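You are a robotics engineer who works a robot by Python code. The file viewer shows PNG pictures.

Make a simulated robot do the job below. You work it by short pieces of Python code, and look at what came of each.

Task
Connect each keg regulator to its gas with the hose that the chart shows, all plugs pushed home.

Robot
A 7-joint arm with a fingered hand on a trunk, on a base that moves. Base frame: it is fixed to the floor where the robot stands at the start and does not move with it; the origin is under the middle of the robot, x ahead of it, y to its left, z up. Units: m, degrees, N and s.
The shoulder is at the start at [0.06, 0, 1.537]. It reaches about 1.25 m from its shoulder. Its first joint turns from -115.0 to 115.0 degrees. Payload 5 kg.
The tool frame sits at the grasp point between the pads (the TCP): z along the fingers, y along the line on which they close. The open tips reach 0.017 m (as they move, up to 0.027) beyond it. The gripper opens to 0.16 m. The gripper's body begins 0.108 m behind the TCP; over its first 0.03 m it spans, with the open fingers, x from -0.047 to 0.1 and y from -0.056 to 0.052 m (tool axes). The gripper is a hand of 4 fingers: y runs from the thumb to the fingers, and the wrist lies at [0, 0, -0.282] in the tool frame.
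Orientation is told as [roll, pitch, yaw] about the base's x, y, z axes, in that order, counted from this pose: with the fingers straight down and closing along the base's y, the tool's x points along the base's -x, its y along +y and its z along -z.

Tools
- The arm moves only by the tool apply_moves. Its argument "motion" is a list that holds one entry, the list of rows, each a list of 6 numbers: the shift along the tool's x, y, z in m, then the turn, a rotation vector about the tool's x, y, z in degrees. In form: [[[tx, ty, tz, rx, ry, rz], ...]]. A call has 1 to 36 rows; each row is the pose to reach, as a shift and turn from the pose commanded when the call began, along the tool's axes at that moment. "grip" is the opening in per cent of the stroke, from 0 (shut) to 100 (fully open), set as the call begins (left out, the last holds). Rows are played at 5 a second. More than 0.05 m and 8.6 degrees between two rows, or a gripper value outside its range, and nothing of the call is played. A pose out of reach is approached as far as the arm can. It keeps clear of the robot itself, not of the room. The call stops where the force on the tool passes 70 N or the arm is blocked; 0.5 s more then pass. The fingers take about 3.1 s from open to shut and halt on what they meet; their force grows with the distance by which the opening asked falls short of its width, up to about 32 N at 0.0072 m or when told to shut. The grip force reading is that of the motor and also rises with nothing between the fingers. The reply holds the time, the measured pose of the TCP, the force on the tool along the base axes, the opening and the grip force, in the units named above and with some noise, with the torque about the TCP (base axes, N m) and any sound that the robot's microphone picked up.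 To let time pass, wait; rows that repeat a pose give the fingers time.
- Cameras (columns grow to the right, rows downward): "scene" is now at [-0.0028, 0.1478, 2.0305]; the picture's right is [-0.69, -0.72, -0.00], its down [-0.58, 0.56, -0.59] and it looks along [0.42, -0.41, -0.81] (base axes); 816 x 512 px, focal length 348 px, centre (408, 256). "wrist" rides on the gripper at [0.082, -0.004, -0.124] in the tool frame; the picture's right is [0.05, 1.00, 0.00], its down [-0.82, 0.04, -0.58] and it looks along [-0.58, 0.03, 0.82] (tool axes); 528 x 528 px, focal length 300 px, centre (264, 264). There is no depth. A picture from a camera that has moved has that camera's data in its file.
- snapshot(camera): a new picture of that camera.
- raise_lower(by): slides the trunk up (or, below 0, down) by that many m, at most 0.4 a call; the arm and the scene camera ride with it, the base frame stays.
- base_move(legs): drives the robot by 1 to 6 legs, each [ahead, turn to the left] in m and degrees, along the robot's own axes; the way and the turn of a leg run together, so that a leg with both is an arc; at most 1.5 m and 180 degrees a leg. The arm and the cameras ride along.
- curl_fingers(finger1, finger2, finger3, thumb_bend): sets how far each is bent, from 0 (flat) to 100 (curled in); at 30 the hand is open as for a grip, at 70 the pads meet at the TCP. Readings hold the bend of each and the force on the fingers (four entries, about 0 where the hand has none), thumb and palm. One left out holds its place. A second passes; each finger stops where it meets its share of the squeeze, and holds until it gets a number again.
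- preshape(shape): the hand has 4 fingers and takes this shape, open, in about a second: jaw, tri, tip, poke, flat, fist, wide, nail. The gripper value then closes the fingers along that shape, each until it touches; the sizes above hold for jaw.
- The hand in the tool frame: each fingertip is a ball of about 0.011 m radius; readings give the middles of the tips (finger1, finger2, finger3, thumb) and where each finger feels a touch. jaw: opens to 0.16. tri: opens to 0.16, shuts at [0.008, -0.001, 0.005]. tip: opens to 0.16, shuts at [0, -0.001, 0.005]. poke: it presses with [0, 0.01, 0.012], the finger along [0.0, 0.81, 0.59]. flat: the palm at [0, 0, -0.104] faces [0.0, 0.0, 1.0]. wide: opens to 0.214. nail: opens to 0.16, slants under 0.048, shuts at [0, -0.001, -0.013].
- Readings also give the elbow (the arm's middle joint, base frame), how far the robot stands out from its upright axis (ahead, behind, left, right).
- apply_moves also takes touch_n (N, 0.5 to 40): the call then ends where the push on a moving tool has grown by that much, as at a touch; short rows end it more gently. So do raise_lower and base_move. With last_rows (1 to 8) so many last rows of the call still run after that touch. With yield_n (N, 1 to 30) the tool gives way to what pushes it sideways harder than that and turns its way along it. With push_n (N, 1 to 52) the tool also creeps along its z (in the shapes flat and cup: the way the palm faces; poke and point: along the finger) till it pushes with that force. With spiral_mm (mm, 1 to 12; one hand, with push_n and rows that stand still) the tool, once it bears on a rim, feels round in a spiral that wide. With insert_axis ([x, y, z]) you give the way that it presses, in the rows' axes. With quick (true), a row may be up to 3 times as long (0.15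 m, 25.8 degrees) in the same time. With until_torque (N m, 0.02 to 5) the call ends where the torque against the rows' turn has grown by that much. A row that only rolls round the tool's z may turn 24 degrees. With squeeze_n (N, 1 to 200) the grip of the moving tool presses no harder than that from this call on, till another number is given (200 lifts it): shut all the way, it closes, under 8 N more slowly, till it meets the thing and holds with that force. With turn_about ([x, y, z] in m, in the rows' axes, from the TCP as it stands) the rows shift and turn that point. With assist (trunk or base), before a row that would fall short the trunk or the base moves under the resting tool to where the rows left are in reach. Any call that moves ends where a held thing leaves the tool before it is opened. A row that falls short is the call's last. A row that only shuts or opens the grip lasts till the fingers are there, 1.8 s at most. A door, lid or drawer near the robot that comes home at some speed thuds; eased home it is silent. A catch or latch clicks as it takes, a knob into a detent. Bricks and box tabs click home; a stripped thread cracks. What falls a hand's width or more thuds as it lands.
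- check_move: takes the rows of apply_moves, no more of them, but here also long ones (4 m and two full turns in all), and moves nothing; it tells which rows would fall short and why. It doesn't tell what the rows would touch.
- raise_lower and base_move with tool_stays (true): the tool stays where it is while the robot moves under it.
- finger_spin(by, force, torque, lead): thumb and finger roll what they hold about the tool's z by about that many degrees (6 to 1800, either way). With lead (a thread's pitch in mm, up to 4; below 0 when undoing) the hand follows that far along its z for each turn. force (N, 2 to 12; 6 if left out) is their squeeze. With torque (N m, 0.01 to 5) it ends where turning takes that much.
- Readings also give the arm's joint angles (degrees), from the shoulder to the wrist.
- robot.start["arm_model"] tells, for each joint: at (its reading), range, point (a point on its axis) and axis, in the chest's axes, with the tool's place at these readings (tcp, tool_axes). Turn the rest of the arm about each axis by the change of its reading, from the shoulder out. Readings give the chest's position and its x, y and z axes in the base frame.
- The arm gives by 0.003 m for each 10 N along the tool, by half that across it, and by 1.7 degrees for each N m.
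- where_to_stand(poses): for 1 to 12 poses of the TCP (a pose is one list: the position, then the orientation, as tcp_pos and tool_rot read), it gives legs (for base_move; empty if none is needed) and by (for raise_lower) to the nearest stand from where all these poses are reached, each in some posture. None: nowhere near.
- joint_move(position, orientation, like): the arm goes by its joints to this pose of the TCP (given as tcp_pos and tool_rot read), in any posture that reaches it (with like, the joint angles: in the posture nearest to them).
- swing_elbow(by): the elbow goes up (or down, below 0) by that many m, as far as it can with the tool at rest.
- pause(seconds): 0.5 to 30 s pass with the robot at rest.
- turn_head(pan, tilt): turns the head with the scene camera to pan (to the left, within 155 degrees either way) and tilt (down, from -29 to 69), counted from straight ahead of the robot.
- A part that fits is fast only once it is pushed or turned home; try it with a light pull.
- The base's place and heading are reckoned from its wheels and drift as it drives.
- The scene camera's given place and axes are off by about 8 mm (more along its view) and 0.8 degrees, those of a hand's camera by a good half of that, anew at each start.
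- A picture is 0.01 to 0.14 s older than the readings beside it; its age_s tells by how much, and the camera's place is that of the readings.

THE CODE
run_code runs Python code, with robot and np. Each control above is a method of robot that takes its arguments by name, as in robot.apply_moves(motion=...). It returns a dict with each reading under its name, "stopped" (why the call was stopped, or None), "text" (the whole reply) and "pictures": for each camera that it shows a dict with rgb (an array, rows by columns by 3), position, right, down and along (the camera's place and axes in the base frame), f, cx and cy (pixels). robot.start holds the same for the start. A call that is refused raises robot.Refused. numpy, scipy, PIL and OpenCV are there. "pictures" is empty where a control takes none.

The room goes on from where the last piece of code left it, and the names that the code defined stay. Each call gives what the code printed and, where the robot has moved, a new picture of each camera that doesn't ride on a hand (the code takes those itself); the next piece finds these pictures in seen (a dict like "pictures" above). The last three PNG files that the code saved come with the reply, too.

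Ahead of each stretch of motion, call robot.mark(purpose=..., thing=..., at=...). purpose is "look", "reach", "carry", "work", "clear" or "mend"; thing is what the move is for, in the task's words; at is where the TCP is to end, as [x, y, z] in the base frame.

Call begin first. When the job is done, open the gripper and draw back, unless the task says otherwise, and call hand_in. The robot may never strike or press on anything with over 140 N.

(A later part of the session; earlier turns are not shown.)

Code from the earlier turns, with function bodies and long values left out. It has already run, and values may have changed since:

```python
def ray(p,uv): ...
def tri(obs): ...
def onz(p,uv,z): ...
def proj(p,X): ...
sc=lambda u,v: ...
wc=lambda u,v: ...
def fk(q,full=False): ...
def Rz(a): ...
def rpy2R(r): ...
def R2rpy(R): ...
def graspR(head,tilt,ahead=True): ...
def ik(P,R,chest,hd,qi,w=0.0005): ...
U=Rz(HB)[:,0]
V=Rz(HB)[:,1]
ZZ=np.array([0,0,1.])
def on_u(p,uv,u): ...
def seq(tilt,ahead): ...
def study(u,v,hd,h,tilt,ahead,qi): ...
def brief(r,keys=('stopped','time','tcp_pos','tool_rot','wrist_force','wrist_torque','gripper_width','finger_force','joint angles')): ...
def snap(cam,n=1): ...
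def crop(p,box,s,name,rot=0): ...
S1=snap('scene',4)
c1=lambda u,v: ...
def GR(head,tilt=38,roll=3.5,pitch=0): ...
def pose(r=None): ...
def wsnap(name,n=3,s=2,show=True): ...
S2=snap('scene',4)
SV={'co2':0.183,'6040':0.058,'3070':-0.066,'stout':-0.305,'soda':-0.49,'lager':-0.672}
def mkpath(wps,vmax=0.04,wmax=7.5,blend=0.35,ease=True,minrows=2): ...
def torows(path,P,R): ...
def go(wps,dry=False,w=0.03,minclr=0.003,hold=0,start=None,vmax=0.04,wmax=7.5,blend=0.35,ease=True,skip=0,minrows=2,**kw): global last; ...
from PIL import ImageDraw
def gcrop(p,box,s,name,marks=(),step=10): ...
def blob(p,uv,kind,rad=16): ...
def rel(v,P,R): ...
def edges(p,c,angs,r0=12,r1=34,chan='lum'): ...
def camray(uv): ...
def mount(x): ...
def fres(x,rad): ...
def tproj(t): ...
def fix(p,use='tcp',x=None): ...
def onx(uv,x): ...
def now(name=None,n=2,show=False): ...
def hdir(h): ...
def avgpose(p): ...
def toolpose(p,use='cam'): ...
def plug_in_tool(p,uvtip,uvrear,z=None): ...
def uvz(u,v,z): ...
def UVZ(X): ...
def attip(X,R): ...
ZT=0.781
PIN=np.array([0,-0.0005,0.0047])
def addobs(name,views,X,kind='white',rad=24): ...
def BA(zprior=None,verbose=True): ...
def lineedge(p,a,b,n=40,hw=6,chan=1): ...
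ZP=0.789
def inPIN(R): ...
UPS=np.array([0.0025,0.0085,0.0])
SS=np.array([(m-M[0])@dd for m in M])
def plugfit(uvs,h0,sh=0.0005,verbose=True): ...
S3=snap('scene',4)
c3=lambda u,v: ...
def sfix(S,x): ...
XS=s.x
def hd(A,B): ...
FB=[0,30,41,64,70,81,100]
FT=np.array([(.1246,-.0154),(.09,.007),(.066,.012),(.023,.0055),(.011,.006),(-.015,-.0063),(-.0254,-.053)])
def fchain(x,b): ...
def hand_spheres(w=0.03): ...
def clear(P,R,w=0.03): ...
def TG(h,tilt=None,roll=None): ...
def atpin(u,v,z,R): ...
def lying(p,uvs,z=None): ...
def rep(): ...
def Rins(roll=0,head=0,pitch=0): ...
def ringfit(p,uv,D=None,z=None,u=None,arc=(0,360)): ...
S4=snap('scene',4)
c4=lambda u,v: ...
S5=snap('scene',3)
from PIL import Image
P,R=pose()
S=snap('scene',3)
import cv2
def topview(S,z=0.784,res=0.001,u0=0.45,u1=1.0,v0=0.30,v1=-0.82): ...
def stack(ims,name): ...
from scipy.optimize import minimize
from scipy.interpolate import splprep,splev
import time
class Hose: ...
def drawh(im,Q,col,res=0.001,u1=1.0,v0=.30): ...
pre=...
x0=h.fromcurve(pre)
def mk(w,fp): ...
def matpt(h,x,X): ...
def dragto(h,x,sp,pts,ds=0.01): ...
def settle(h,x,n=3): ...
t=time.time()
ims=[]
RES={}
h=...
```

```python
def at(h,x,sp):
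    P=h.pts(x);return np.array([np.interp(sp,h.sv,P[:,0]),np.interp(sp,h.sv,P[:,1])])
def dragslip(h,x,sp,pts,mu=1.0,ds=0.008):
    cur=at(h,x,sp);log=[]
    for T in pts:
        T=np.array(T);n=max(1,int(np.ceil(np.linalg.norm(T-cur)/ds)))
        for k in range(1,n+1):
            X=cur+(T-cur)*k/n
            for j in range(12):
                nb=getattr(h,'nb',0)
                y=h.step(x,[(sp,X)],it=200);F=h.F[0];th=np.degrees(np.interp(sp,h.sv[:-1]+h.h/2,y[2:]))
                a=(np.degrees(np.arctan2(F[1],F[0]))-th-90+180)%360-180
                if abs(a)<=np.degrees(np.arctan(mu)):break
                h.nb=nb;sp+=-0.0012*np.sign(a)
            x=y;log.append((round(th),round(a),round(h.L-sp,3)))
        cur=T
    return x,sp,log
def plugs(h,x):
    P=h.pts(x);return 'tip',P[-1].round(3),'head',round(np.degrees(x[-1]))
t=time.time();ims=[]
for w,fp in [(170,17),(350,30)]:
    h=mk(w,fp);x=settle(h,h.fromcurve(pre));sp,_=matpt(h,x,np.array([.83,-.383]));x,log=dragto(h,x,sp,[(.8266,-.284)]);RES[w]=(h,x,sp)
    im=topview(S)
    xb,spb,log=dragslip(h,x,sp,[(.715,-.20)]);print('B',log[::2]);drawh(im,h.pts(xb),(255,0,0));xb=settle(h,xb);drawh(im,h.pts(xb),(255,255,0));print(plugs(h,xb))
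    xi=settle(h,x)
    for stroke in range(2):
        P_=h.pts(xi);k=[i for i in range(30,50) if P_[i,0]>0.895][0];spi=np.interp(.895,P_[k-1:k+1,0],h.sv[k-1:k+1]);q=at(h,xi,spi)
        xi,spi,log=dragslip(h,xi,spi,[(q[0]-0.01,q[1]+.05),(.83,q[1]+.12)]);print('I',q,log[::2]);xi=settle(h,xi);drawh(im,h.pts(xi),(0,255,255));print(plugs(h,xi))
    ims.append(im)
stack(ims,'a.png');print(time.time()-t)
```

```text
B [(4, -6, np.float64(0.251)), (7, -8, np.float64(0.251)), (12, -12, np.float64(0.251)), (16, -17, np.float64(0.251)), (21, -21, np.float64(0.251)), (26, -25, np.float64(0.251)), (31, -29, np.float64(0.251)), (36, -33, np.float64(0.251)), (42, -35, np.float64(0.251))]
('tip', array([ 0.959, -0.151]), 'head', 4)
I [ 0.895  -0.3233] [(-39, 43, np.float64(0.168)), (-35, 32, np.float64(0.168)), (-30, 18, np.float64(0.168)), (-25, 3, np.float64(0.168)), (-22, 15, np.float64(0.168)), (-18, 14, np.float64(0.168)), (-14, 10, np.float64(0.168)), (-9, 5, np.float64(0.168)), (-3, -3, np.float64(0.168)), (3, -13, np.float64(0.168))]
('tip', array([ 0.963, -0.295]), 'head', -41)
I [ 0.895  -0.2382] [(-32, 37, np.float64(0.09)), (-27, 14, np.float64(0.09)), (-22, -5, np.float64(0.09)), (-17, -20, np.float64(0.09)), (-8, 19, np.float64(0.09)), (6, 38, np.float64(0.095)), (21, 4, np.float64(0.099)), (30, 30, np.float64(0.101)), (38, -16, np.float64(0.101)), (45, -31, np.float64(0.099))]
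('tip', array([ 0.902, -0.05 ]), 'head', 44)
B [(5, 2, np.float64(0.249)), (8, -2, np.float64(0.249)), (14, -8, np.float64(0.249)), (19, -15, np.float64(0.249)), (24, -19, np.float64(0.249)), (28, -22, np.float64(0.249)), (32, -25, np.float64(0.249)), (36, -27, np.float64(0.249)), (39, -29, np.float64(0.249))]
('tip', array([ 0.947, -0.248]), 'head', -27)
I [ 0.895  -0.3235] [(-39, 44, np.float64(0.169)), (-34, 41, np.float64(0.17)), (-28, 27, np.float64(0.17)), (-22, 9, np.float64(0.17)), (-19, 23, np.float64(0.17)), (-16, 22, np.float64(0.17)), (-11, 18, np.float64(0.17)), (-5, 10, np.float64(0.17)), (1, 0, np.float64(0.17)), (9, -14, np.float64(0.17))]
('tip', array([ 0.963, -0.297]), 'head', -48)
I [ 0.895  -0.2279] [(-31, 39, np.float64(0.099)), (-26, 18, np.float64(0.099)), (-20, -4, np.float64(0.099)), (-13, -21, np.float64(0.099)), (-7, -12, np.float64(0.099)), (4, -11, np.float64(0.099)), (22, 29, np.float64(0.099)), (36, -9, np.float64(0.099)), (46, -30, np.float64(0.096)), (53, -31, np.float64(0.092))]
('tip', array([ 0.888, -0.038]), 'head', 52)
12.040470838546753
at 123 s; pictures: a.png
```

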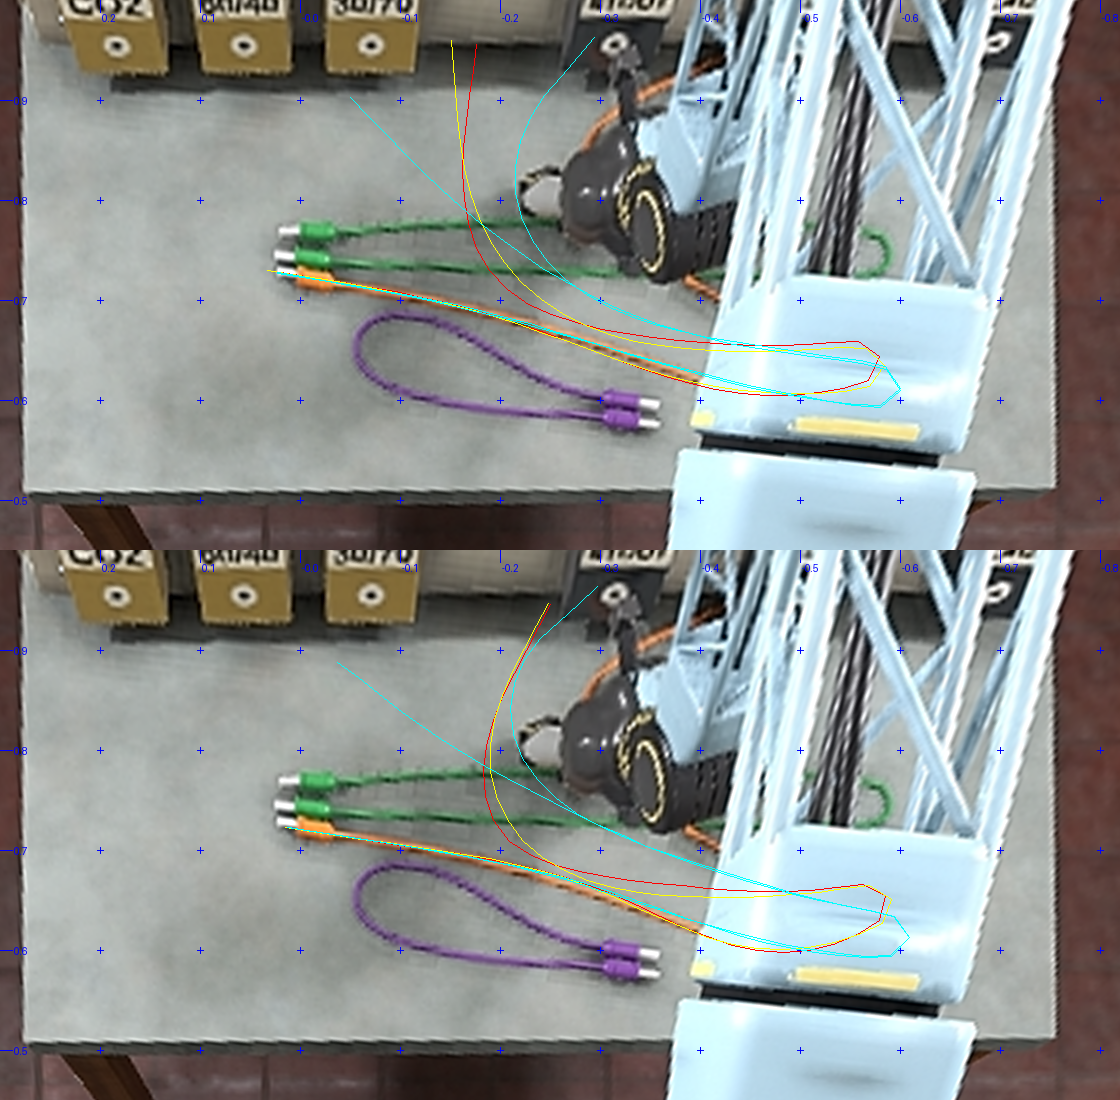

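```python
for ro in (-3,-.5,2):
    Rr=TG(0,40,ro);print(ro,(Rr@(np.array([0,.0226,.006])-PIN))[2],(Rr@(np.array([0,-.0246,.004])-PIN))[2])
RL=2 if (TG(0,40,2)@np.array([0,1,0]))[2]<(TG(0,40,-3)@np.array([0,1,0]))[2] else -3
B1=[44];UF=0.9195;z=.7964
wps=[atpin(.845,-.294,z+.0005,TG(0,40,RL)),atpin(.87,-.301,z,TG(-15,40,RL)),atpin(.89,-.316,z,TG(-28,40,RL)),atpin(.884,-.265,z,TG(-20,40,RL)),atpin(.83,-.19,z,TG(10,40,RL))]
robot.mark(purpose='mend',thing='orange hose',at=[float(x) for x in wps[-1][0]])
r=go(wps,start=(P,R),vmax=0.012,wmax=6,w=0.024,blend=.2)
P,R=pose();print(UVZ(P+R@PIN));rep()
W,st=now('r2',1,True)
```

```text
-3 -0.002203453576795203 0.001796792769538208
-0.5 -0.0011974028268544755 0.0007465201976565244
2 -0.0001890727525769028 -0.00030517341785083293
21 rows, clearance {'table': 0.0012, 'board/blocks': 0.0082}
{'stopped': None, 'time': 127.9, 'tcp_pos': [0.7716, -0.3563, 0.8015], 'tool_rot': [-3.9, 40.0, 176.0], 'wrist_force': [0.2, -2.3, 6.7], 'wrist_torque': [-0.2, -0.07, -0.02], 'gripper_width': 0.0779, 'finger_force': 0.0, 'joint angles': [-3.2, 65.8, -2.8, 119.7, -13.3, -46.0, 96.5]}
[ 0.8307 -0.1912  0.7979]
bend [44.0, 63.0, 100.0, 64.0] F [0.0, 0.0, 0.1, 0.0, 0.1, 0.0] touch None 
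 tips [-0.0005, 0.0246, 0.0072] [-0.0009, -0.0246, 0.0038] wrist [0.2, -2.3, 6.7] None [-0.2, -0.07, -0.02]
at 128 s; pictures: scene, w.png
```

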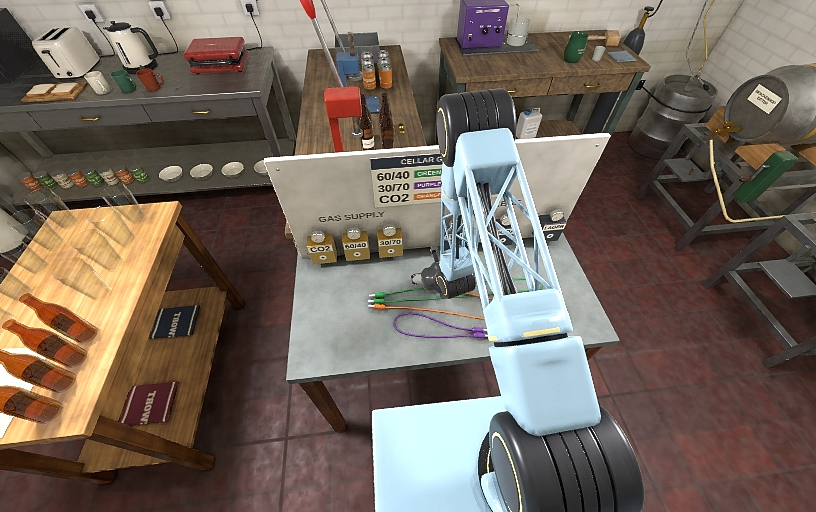

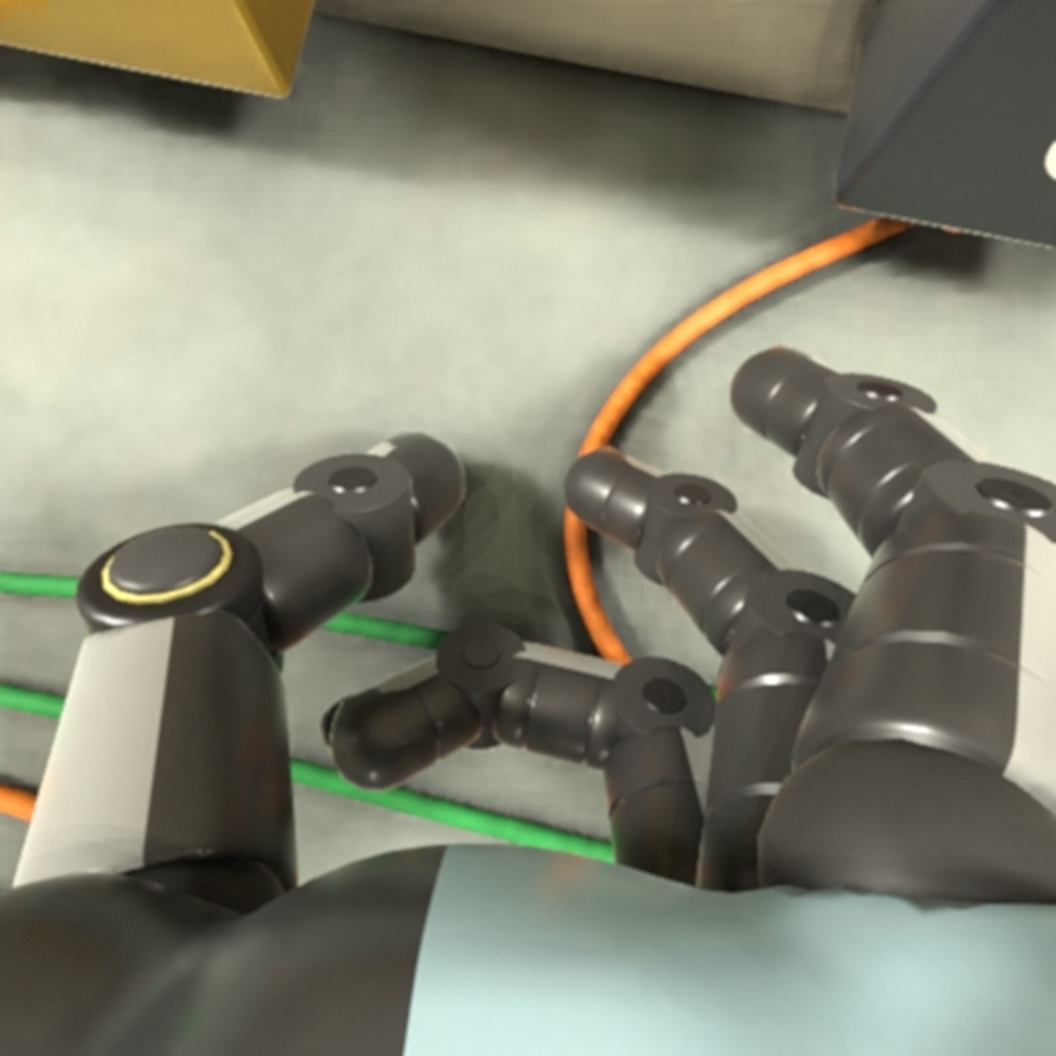

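```python
f_=fix(W,'avg')
Q=[UVZ(onz(f_,uv,0.784)) for uv in [(305,325),(288,270),(290,245),(300,215),(330,178),(380,145),(445,115)]]
for q in Q:print(q)
print(np.sum(np.linalg.norm(np.diff(np.array(Q)[2:],axis=0),axis=1)))
gcrop(W,(380,70,528,170),7,'a.png')
S=snap('scene',3);topview(S).save('b.png')
```

```text
[ 0.7944 -0.2278  0.784 ]
[ 0.8219 -0.2121  0.784 ]
[ 0.8358 -0.2101  0.784 ]
[ 0.8538 -0.2119  0.784 ]
[ 0.8786 -0.224   0.784 ]
[ 0.904  -0.2479  0.784 ]
[ 0.9299 -0.281   0.784 ]
0.12256491129569815
at 128 s; pictures: a.png, b.png
```

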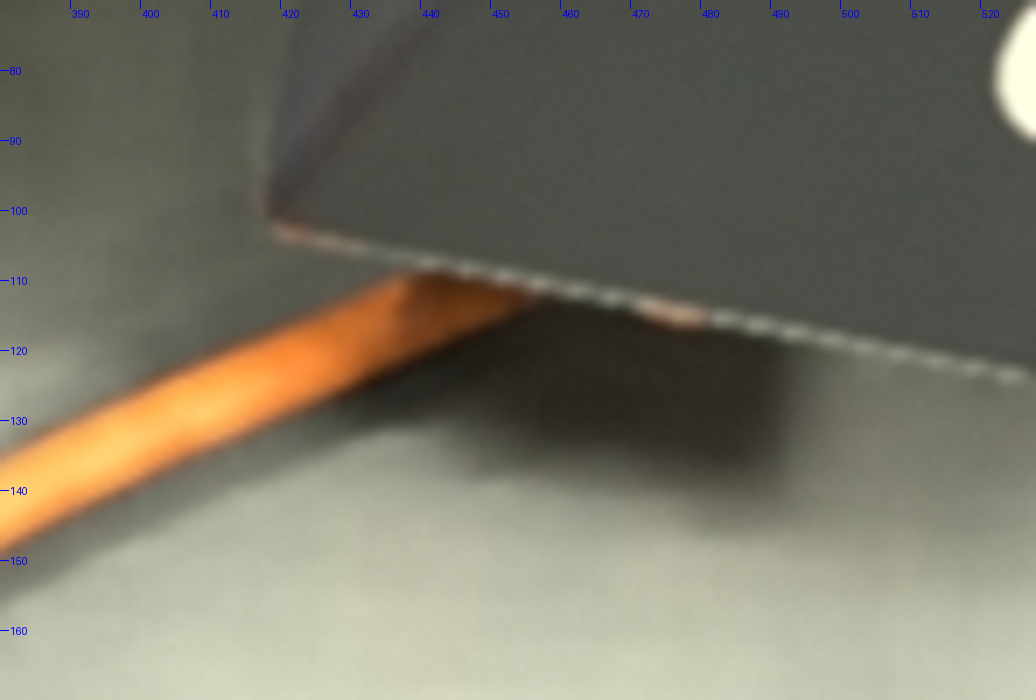

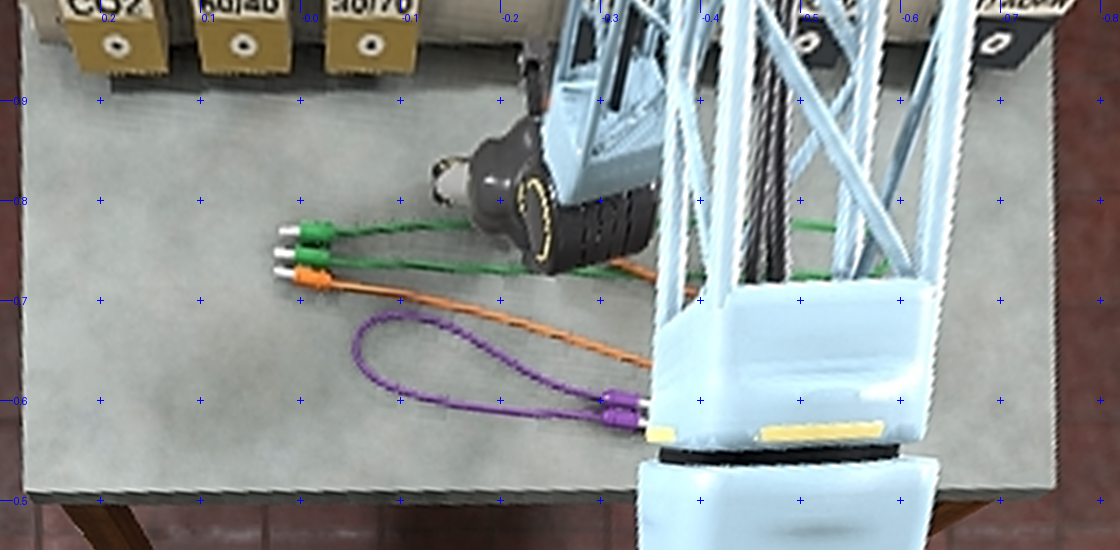

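```python
ims=[]
for w in (170,350):
    h,x,sp=RES[w];xi=settle(h,x);spi=h.L-0.18
    xi,spi,log=dragslip(h,xi,spi,[(.885,-.28),(.832,-.21)]);im=topview(S);drawh(im,h.pts(xi),(255,0,0));xi=settle(h,xi);drawh(im,h.pts(xi),(255,255,0));print(plugs(h,xi))
    P_=h.pts(xi);k=[i for i in range(30,51) if P_[i,0]>0.89][0];spi=np.interp(.89,P_[k-1:k+1,0],h.sv[k-1:k+1]);q=at(h,xi,spi)
    for path,col in [([(.88,-.205),(.81,-.17)],(0,255,255)),([(.88,-.20),(.805,-.145)],(0,0,255))]:
        xj,spj,log=dragslip(h,xi,spi,path,mu=.85);print(q,[(a,b,float(c)) for a,b,c in log[::2]],plugs(h,xj));xj=settle(h,xj);drawh(im,h.pts(xj),col);print(plugs(h,xj))
    ims.append(im)
stack(ims,'a.png')
```

```text
('tip', array([ 0.963, -0.321]), 'head', -48)
[ 0.89   -0.2465] [(-32, 26, 0.107), (-28, 17, 0.107), (-23, 2, 0.107), (-18, 25, 0.107), (-11, 37, 0.113), (-3, 32, 0.123), (7, 30, 0.132), (21, 12, 0.142)] ('tip', array([ 0.95, -0.13]), 'head', 13)
('tip', array([ 0.949, -0.124]), 'head', 17)
[ 0.89   -0.2465] [(-32, 15, 0.105), (-27, 15, 0.105), (-22, -3, 0.105), (-17, 14, 0.105), (-8, 32, 0.107), (3, 39, 0.114), (17, 39, 0.123), (28, 18, 0.129), (36, 30, 0.131)] ('tip', array([ 0.916, -0.074]), 'head', 31)
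('tip', array([ 0.915, -0.071]), 'head', 34)
('tip', array([ 0.963, -0.321]), 'head', -55)
[ 0.89   -0.2347] [(-29, 31, 0.117), (-23, 22, 0.117), (-18, 37, 0.117), (-11, 39, 0.124), (-3, 35, 0.131), (6, 40, 0.136), (19, 31, 0.143)] ('tip', array([ 0.955, -0.154]), 'head', 2)
('tip', array([ 0.956, -0.144]), 'head', 8)
[ 0.89   -0.2347] [(-29, 36, 0.114), (-24, 23, 0.114), (-18, 4, 0.114), (-13, 34, 0.114), (-5, 34, 0.118), (5, 34, 0.123), (19, 27, 0.129), (31, 24, 0.131), (39, 21, 0.131)] ('tip', array([ 0.923, -0.086]), 'head', 24)
('tip', array([ 0.921, -0.08 ]), 'head', 30)
at 128 s; pictures: a.png
```

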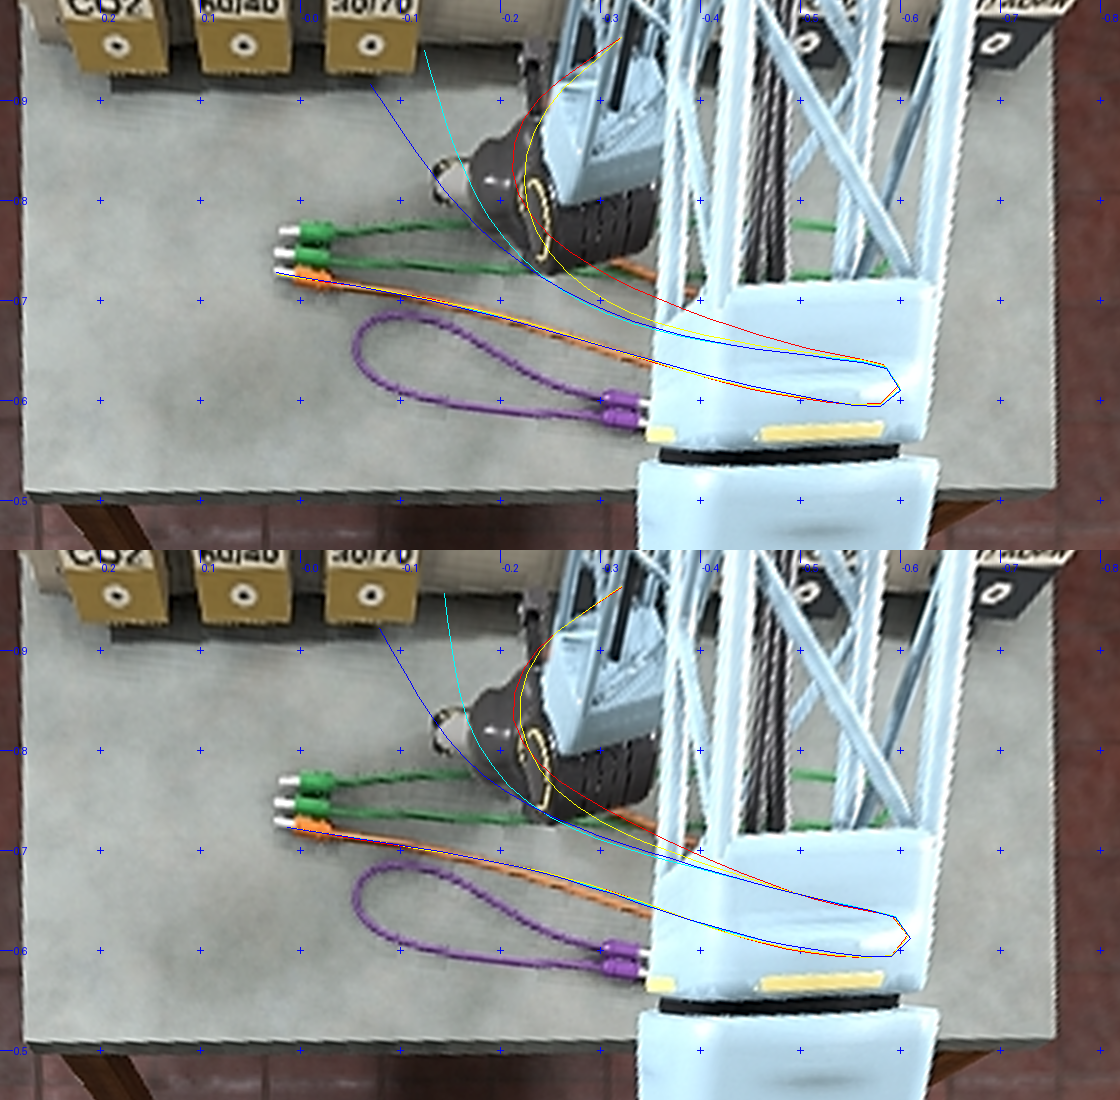

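```python
RL=-1.5;z=.797
wps=[atpin(.845,-.216,z+.0025,TG(-5,40,RL)),atpin(.872,-.229,z+.0015,TG(-22,40,RL)),atpin(.89,-.244,z,TG(-33,40,RL)),atpin(.884,-.19,z,TG(-18,40,RL)),atpin(.815,-.143,z,TG(20,40,RL))]
robot.mark(purpose='mend',thing='orange hose',at=[float(x) for x in wps[-1][0]])
r=go(wps,start=(P,R),vmax=0.012,wmax=6,w=0.024,blend=.2)
P,R=pose();print(UVZ(P+R@PIN));rep()
W,st=now('r3',2,True)
```

```text
20 rows, clearance {'table': 0.0024, 'board/blocks': 0.0191}
{'stopped': None, 'time': 132.3, 'tcp_pos': [0.7664, -0.3036, 0.7991], 'tool_rot': [-2.3, 40.1, -173.4], 'wrist_force': [0.5, -0.7, 0.9], 'wrist_torque': [-0.04, -0.03, 0.0], 'gripper_width': 0.0779, 'finger_force': 0.4, 'joint angles': [-6.3, 66.1, -2.7, 120.5, -17.5, -47.2, 93.4]}
[ 0.8147 -0.1403  0.7955]
bend [44.0, 64.0, 100.0, 64.0] F [0.0, 0.4, 0.0, 0.1, 0.0, 0.0] touch [None, [-0.006, 0.0209, 0.0194], None, None] 
 tips [0.0006, 0.0233, 0.0073] [-0.0009, -0.0246, 0.0038] wrist [0.5, -0.7, 0.9] None [-0.04, -0.03, 0.0]
at 132 s; pictures: scene, w.png
```

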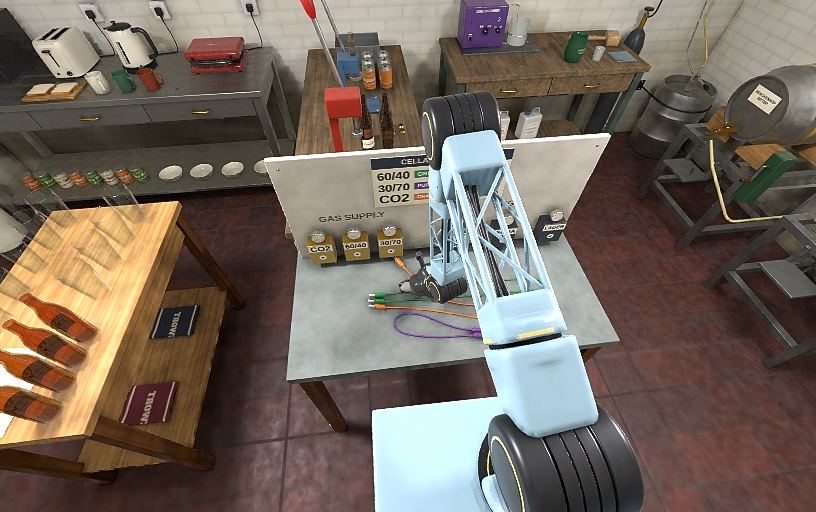

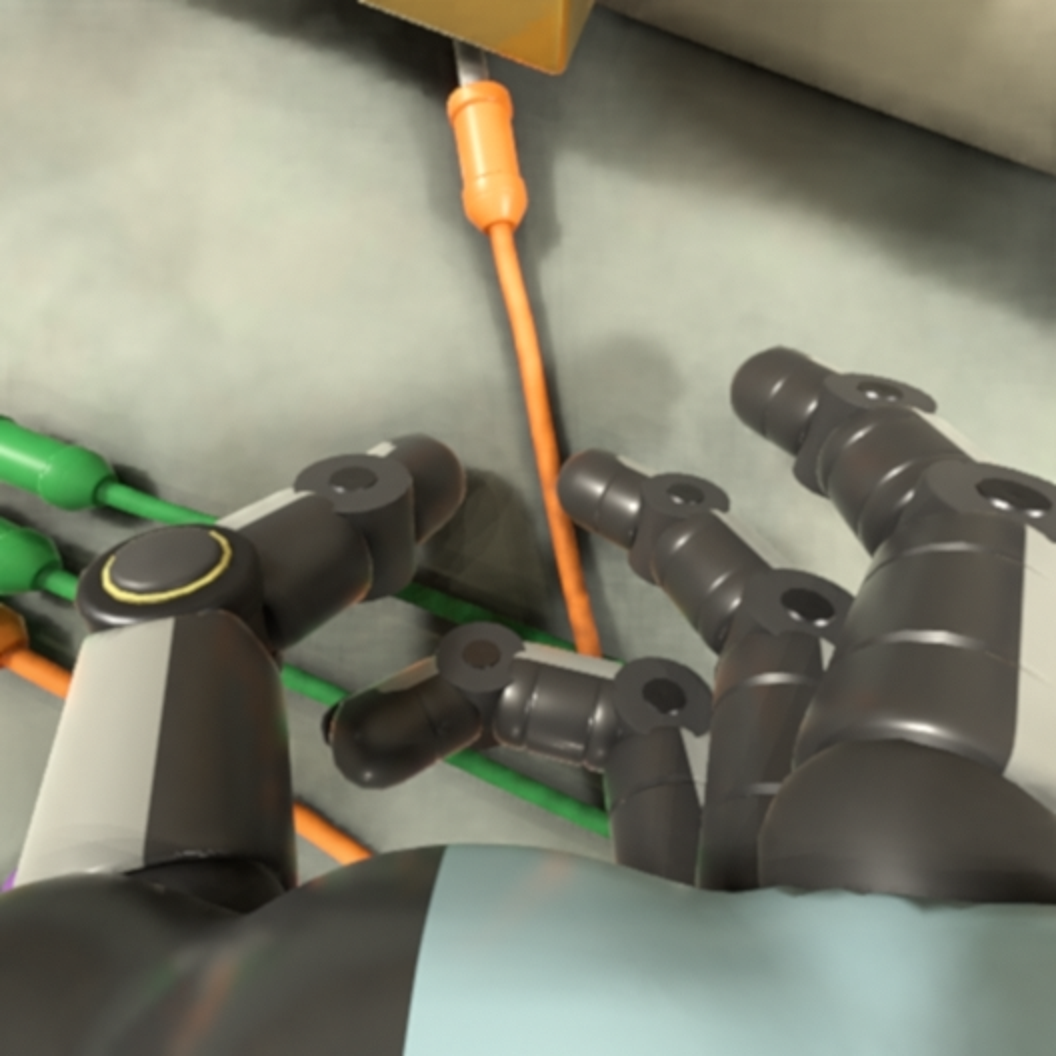

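```python
f_=fix(W,'avg');print(SS,UPS)
gcrop(W,(200,0,300,130),8,'a.png')
for uv,zz in [((250,112),ZP+UPS[2]),((239.5,41.5),ZP+UPS[1]),((276,250),.785),((296,320),.789)]:print(UVZ(onz(f_,uv,zz)))
a=onz(f_,(250,112),ZP+UPS[2]);b=onz(f_,(239.5,41.5),ZP+UPS[1]);print(hd(b,a),np.linalg.norm((a-b)[:2]))
print([UVZ(onz(f_,uv,0.784)) for uv in [(60,248),(215,300),(280,318)]])
```

```text
[ 0.     -0.0259 -0.0565] [0.0025 0.0085 0.    ]
[ 0.8822 -0.1086  0.789 ]
[ 0.912  -0.0903  0.7975]
[ 0.8167 -0.1515  0.785 ]
[ 0.7859 -0.1754  0.789 ]
31.6 0.03502481854535012
[array([ 0.7721, -0.0415,  0.784 ]), array([ 0.7787, -0.1314,  0.784 ]), array([ 0.7834, -0.1677,  0.784 ])]
at 132 s; pictures: a.png
```

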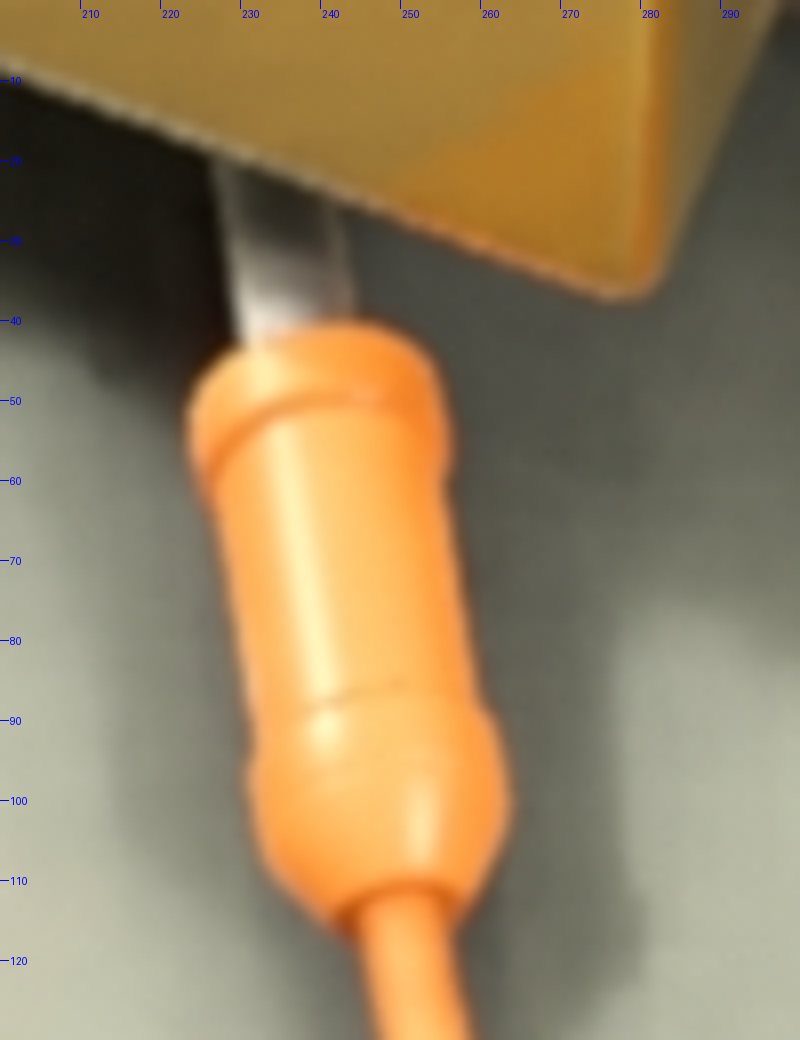

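```python
print(FB,FT)
UF=0.9165
for b in (44,50,55):
    B1=[b];print(b,clear(*atpin(.8966,-.0997,.7965,TG(31.5)),0.024))
last=robot.curl_fingers(finger1=52);rep();B1=[48,52]
wps=[atpin(.83,-.1445,.799,TG(29)),atpin(.875,-.113,.7985,TG(31)),atpin(.893,-.102,.7985,TG(31.5))]
robot.mark(purpose='reach',thing='orange hose plug',at=[float(x) for x in wps[-1][0]])
r=go(wps,start=(P,R),vmax=0.014,wmax=6,w=0.024)
P,R=pose();print(UVZ(P+R@PIN));rep()
W,st=now('r4',2,True)
gcrop(W,(200,140,320,300),6,'a.png')
```

```text
[0, 30, 41, 64, 70, 81, 100] [[ 0.1246 -0.0154]
 [ 0.09    0.007 ]
 [ 0.066   0.012 ]
 [ 0.023   0.0055]
 [ 0.011   0.006 ]
 [-0.015  -0.0063]
 [-0.0254 -0.053 ]]
44 {'table': 0.0022991065589461727, 'board/blocks': -0.001731450889704795}
50 {'table': 0.0022991065589461727, 'board/blocks': -0.001731450889704795}
55 {'table': 0.0022991065589461727, 'board/blocks': -0.0026238829667671153}
bend [52.0, 64.0, 100.0, 64.0] F [0.0, 0.3, 0.0, 0.0, 0.0, 0.0] touch [None, [-0.0059, 0.0207, 0.0193], None, None] 
 tips [0.0006, 0.0233, 0.0073] [-0.0009, -0.0246, 0.0038] wrist [0.1, -0.4, 0.1] [0.13, -0.29, 0.25] [-0.02, 0.06, 0.02] 
9 rows, clearance {'table': 0.002, 'board/blocks': 0.0024}
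Traceback (most recent call last):
  File "code84", line 8, in <module>
    r=go(wps,start=(P,R),vmax=0.014,wmax=6,w=0.024)
  File "code14", line 55, in go
    assert m['board/blocks']>minclr,'too close'
           ^^^^^^^^^^^^^^^^^^^^^^^^
AssertionError: too close
at 134 s; pictures: scene
```

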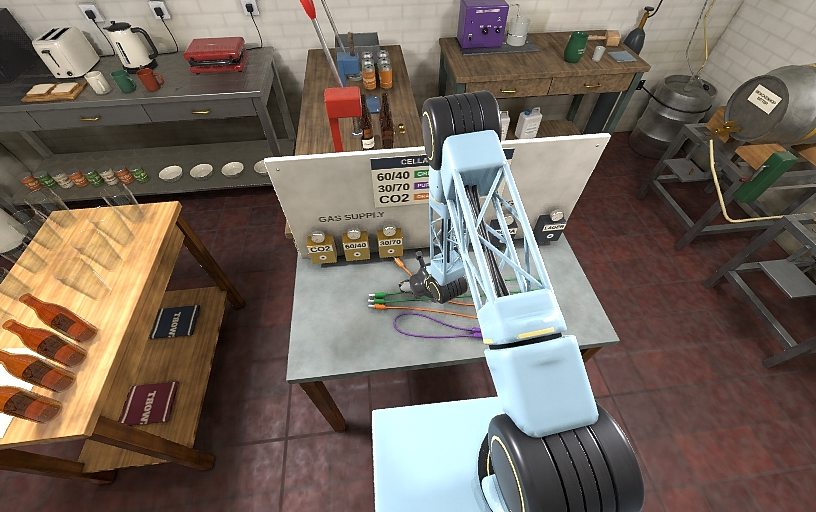

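```python
f_=fix(W,'avg');print(UVZ(onz(f_,(279,36.5),.807)),UVZ(onz(f_,(200,8),.807)),SV)
SU={k:0.9145+(0.0515-v)*np.tan(np.radians(0.9)) for k,v in SV.items()};print(SU)
def clear(P,R,w=0.03,who=False):
    sp=hand_spheres(w);X=np.array([P+R@c for c,_ in sp]);rad=np.array([r_ for _,r_ in sp]);u,v,z=X@U,X@V,X[:,2]
    dm=0.9625-v*0.0157-u
    for k,sv in SV.items():
        uf=SU[k]
        dm=np.minimum(dm,np.sqrt(np.maximum(uf-u,0)**2+np.maximum(abs(v-sv)-.041,0)**2+np.maximum(np.maximum(z-.903,.806-z),0)**2))
        dm=np.minimum(dm,np.sqrt(np.maximum(uf+.005-u,0)**2+np.maximum(abs(v-sv)-.026,0)**2+np.maximum(np.maximum(z-.957,.90-z),0)**2))
    if who:i=(dm-rad).argmin();print('nearest',sp[i],UVZ(X[i]))
    return {'table':float((z-ZT-rad).min()),'board/blocks':float((dm-rad).min())}
B1=[52];print(clear(*atpin(.8966,-.0997,.7965,TG(31.5)),0.024,True));print(clear(*atpin(.893,-.102,.7985,TG(31.5)),0.024,True))
```

```text
[ 0.9149 -0.1116  0.807 ] [ 0.9136 -0.0685  0.807 ] {'co2': 0.1728, '6040': 0.051, '3070': -0.0697, 'stout': -0.2995, 'soda': -0.4787, 'lager': -0.659}
{'co2': np.float64(0.9125944673292394), '6040': np.float64(0.9145078546276618), '3070': np.float64(0.9164039617452282), 'stout': np.float64(0.9200139486186064), 'soda': np.float64(0.9228290471726072), 'lager': np.float64(0.9256614259074639)}
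nearest (array([0.03  , 0.0454, 0.0089]), 0.012) [ 0.9426 -0.1256  0.8122]
{'table': 0.0022991065589461727, 'board/blocks': 0.00286855452100521}
nearest (array([0.03  , 0.0454, 0.0089]), 0.012) [ 0.939  -0.1279  0.8142]
{'table': 0.0042991065589461745, 'board/blocks': 0.0051685545210052065}
at 134 s; pictures: none, as the robot has not moved
```

```python
last=robot.curl_fingers(finger1=46.5);rep();B1=[46,48]
wps=[atpin(.83,-.1445,.799,TG(29)),atpin(.875,-.113,.7985,TG(31)),atpin(.893,-.102,.7985,TG(31))]
robot.mark(purpose='reach',thing='orange hose plug',at=[float(x) for x in wps[-1][0]])
r=go(wps,start=(P,R),vmax=0.014,wmax=6,w=0.024)
P,R=pose();print(UVZ(P+R@PIN));rep()
W,st=now('r4',2,True)
gcrop(W,(200,140,320,300),6,'a.png')
```

```text
bend [46.0, 64.0, 100.0, 64.0] F [0.0, 0.2, 0.0, 0.0, 0.0, 0.0] touch [None, [-0.0058, 0.0211, 0.0191], None, None] 
 tips [0.0006, 0.0233, 0.0073] [-0.0009, -0.0246, 0.0038] wrist [-0.1, 0.4, -0.4] [-0.14, 0.11, 0.5] [-0.04, 0.01, 0.02] 
9 rows, clearance {'table': 0.002, 'board/blocks': 0.0056}
{'stopped': None, 'time': 136.6, 'tcp_pos': [0.8513, -0.2846, 0.8021], 'tool_rot': [-0.8, 39.5, -161.0], 'wrist_force': [-0.6, 0.4, 0.8], 'wrist_torque': [0.0, 0.0, 0.01], 'gripper_width': 0.0732, 'finger_force': 0.0, 'joint angles': [-4.6, 66.3, -0.8, 108.3, -32.2, -35.3, 96.4]}
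[ 0.8936 -0.104   0.7985]
bend [46.0, 64.0, 100.0, 64.0] F [0.0, 0.1, 0.0, 0.0, 0.0, 0.0] touch None 
 tips [0.0006, 0.0233, 0.0073] [-0.0009, -0.0246, 0.0038] wrist [-0.6, 0.4, 0.8] None [0.0, 0.0, 0.01]
at 137 s; pictures: scene, w.png, a.png
```

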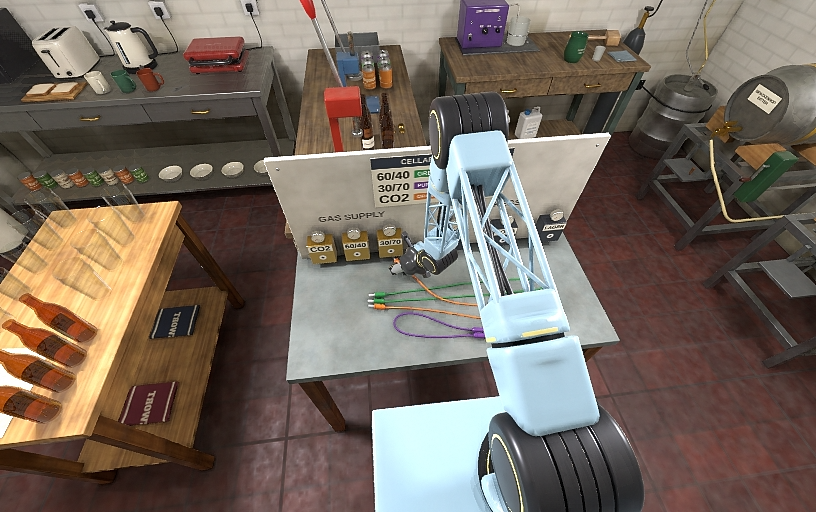

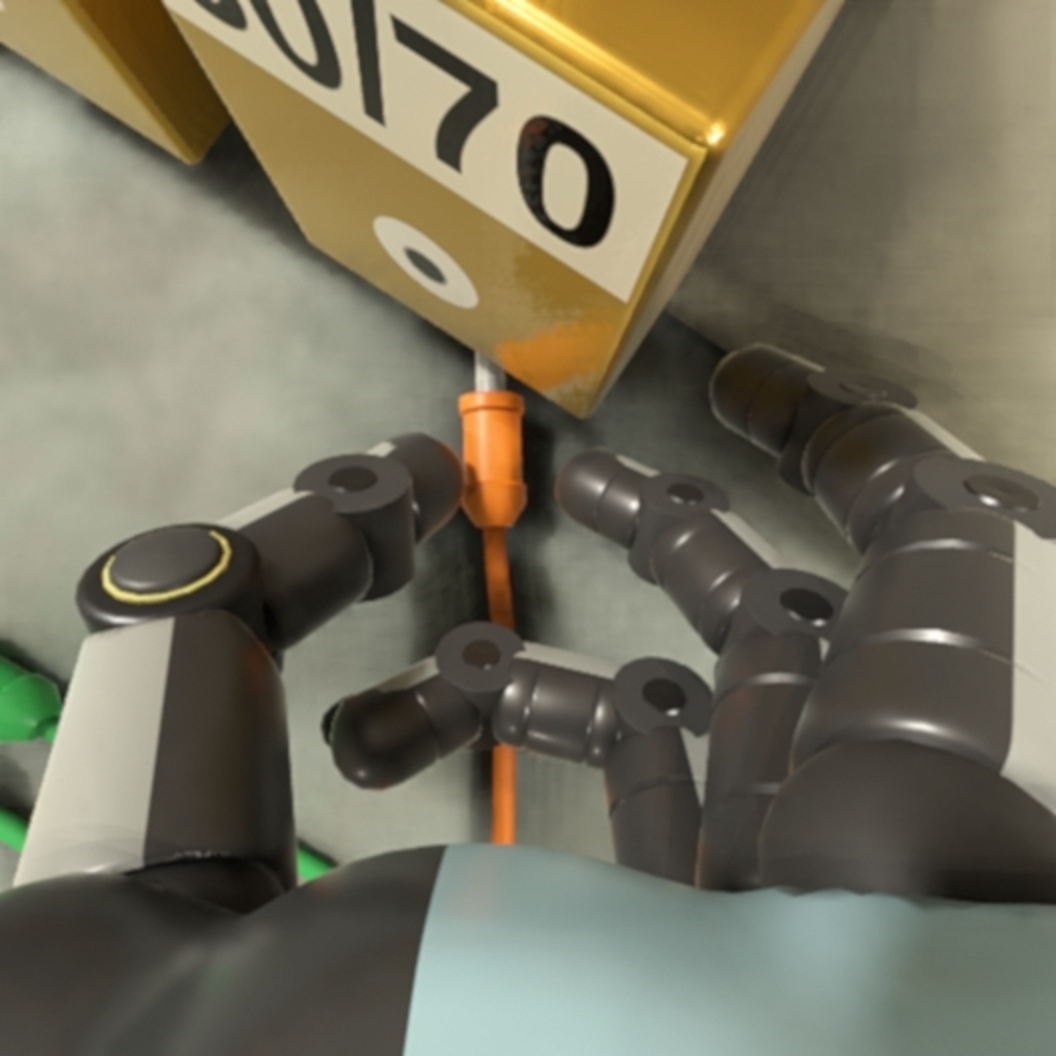

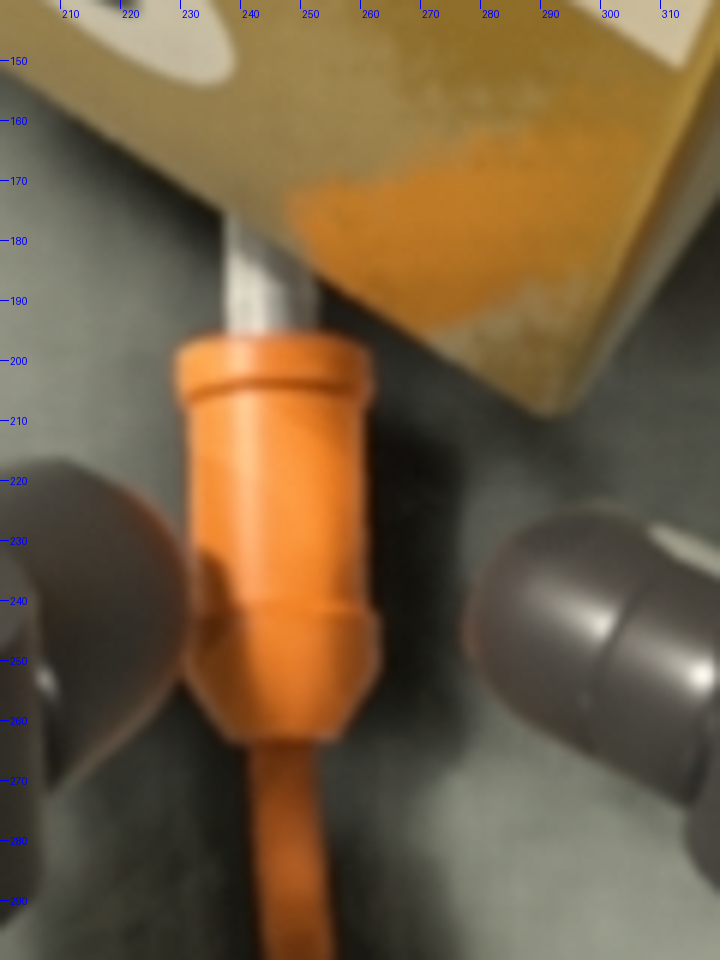

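```python
def fing():print('bend',last['bend'],'F',last['finger forces'],'gap',round(last['fingertips'][1][1]-last['fingertips'][3][1]-.022,4),'wrist',last['wrist_force'],last.get('sound') or last.get('sounds') or '')
R0=TG(33)
r=go([atpin(.8974,-.0988,.7975,R0),atpin(.8974,-.0988,.7925,R0)],start=(P,R),vmax=0.005,w=0.024,touch_n=2.5,minclr=0.001,squeeze_n=13,blend=.2)
P,R=pose();print(UVZ(P+R@PIN));fing()
last=robot.curl_fingers(finger2=68.5,thumb_bend=68.5);fing()
W,st=now('r5',1);gcrop(W,(200,140,320,300),5,'a.png')
if min(last['finger forces'][1],last['finger forces'][4])>1.5:
    R1=TG(58)
    wps=[atpin(.868,-.112,.8005,TG(35)),atpin(.80,-.105,.812,TG(52)),atpin(.776,-.095,.811,R1)]
    robot.mark(purpose='work',thing='orange hose plug',at=[float(x) for x in atpin(.776,-.095,.796,R1)[0]])
    r=go(wps,start=(P,R),vmax=0.03,wmax=7.5,w=0.016,minclr=0.001);fing()
    r=go([atpin(.776,-.095,.7935,R1)],start=wps[-1],vmax=0.005,w=0.016,touch_n=14,ease=False);fing()
    P,R=pose();print(UVZ(P+R@PIN))
    W,st=now('r6',1,True);gcrop(W,(200,140,320,300),5,'b.png')
```

```text
4 rows, clearance {'table': -0.0017, 'board/blocks': 0.0015}
{'stopped': "stopped in row 4: the force on the tool changed by as much as was asked; the commanded pose now lies on the row's line, as far along as the tool got", 'time': 138.0, 'tcp_pos': [0.8558, -0.2784, 0.7998], 'tool_rot': [-0.8, 40.5, -159.4], 'wrist_force': [-0.2, 0.1, -0.6], 'wrist_torque': [0.01, -0.01, 0.0], 'gripper_width': 0.0735, 'finger_force': 0.1, 'joint angles': [-4.1, 67.1, -0.3, 107.4, -33.6, -36.0, 95.9]}
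[ 0.8967 -0.097   0.7962]
bend [46.0, 64.0, 100.0, 64.0] F [0.1, 0.0, 0.0, 0.0, 0.5, 0.1] gap 0.0259 wrist [-0.2, 0.1, -0.6] 
bend [46.0, 66.0, 100.0, 68.0] F [0.1, 5.0, 0.1, 0.1, 4.3, 0.1] gap 0.012 wrist [0.0, -0.3, 0.7] 
7 rows, clearance {'table': 0.0036, 'board/blocks': 0.0098}
{'stopped': None, 'time': 141.3, 'tcp_pos': [0.7388, -0.2529, 0.8151], 'tool_rot': [-0.9, 39.8, -134.2], 'wrist_force': [-0.7, 0.0, -0.5], 'wrist_torque': [0.03, -0.02, 0.01], 'gripper_width': 0.0661, 'finger_force': 3.5, 'joint angles': [0.8, 64.1, -0.8, 117.0, -59.6, -41.0, 90.1]}
bend [46.0, 66.0, 100.0, 66.0] F [0.1, 3.5, 0.2, 0.0, 3.4, 0.1] gap 0.0128 wrist [-0.7, 0.0, -0.5] 
4 rows, clearance {'table': -0.0007, 'board/blocks': 0.0656}
{'stopped': None, 'time': 142.7, 'tcp_pos': [0.7378, -0.2523, 0.7995], 'tool_rot': [-1.0, 40.1, -134.1], 'wrist_force': [-1.5, 1.6, 4.3], 'wrist_torque': [0.05, -0.01, -0.03], 'gripper_width': 0.0684, 'finger_force': 4.0, 'joint angles': [1.0, 65.9, -0.7, 115.9, -59.2, -41.5, 89.3]}
bend [46.0, 67.0, 100.0, 67.0] F [0.0, 3.2, 0.0, 0.0, 5.1, 0.1] gap 0.0138 wrist [-1.5, 1.6, 4.3] 
[ 0.7748 -0.0946  0.7959]
at 143 s; pictures: scene, a.png, w.png, b.png
```

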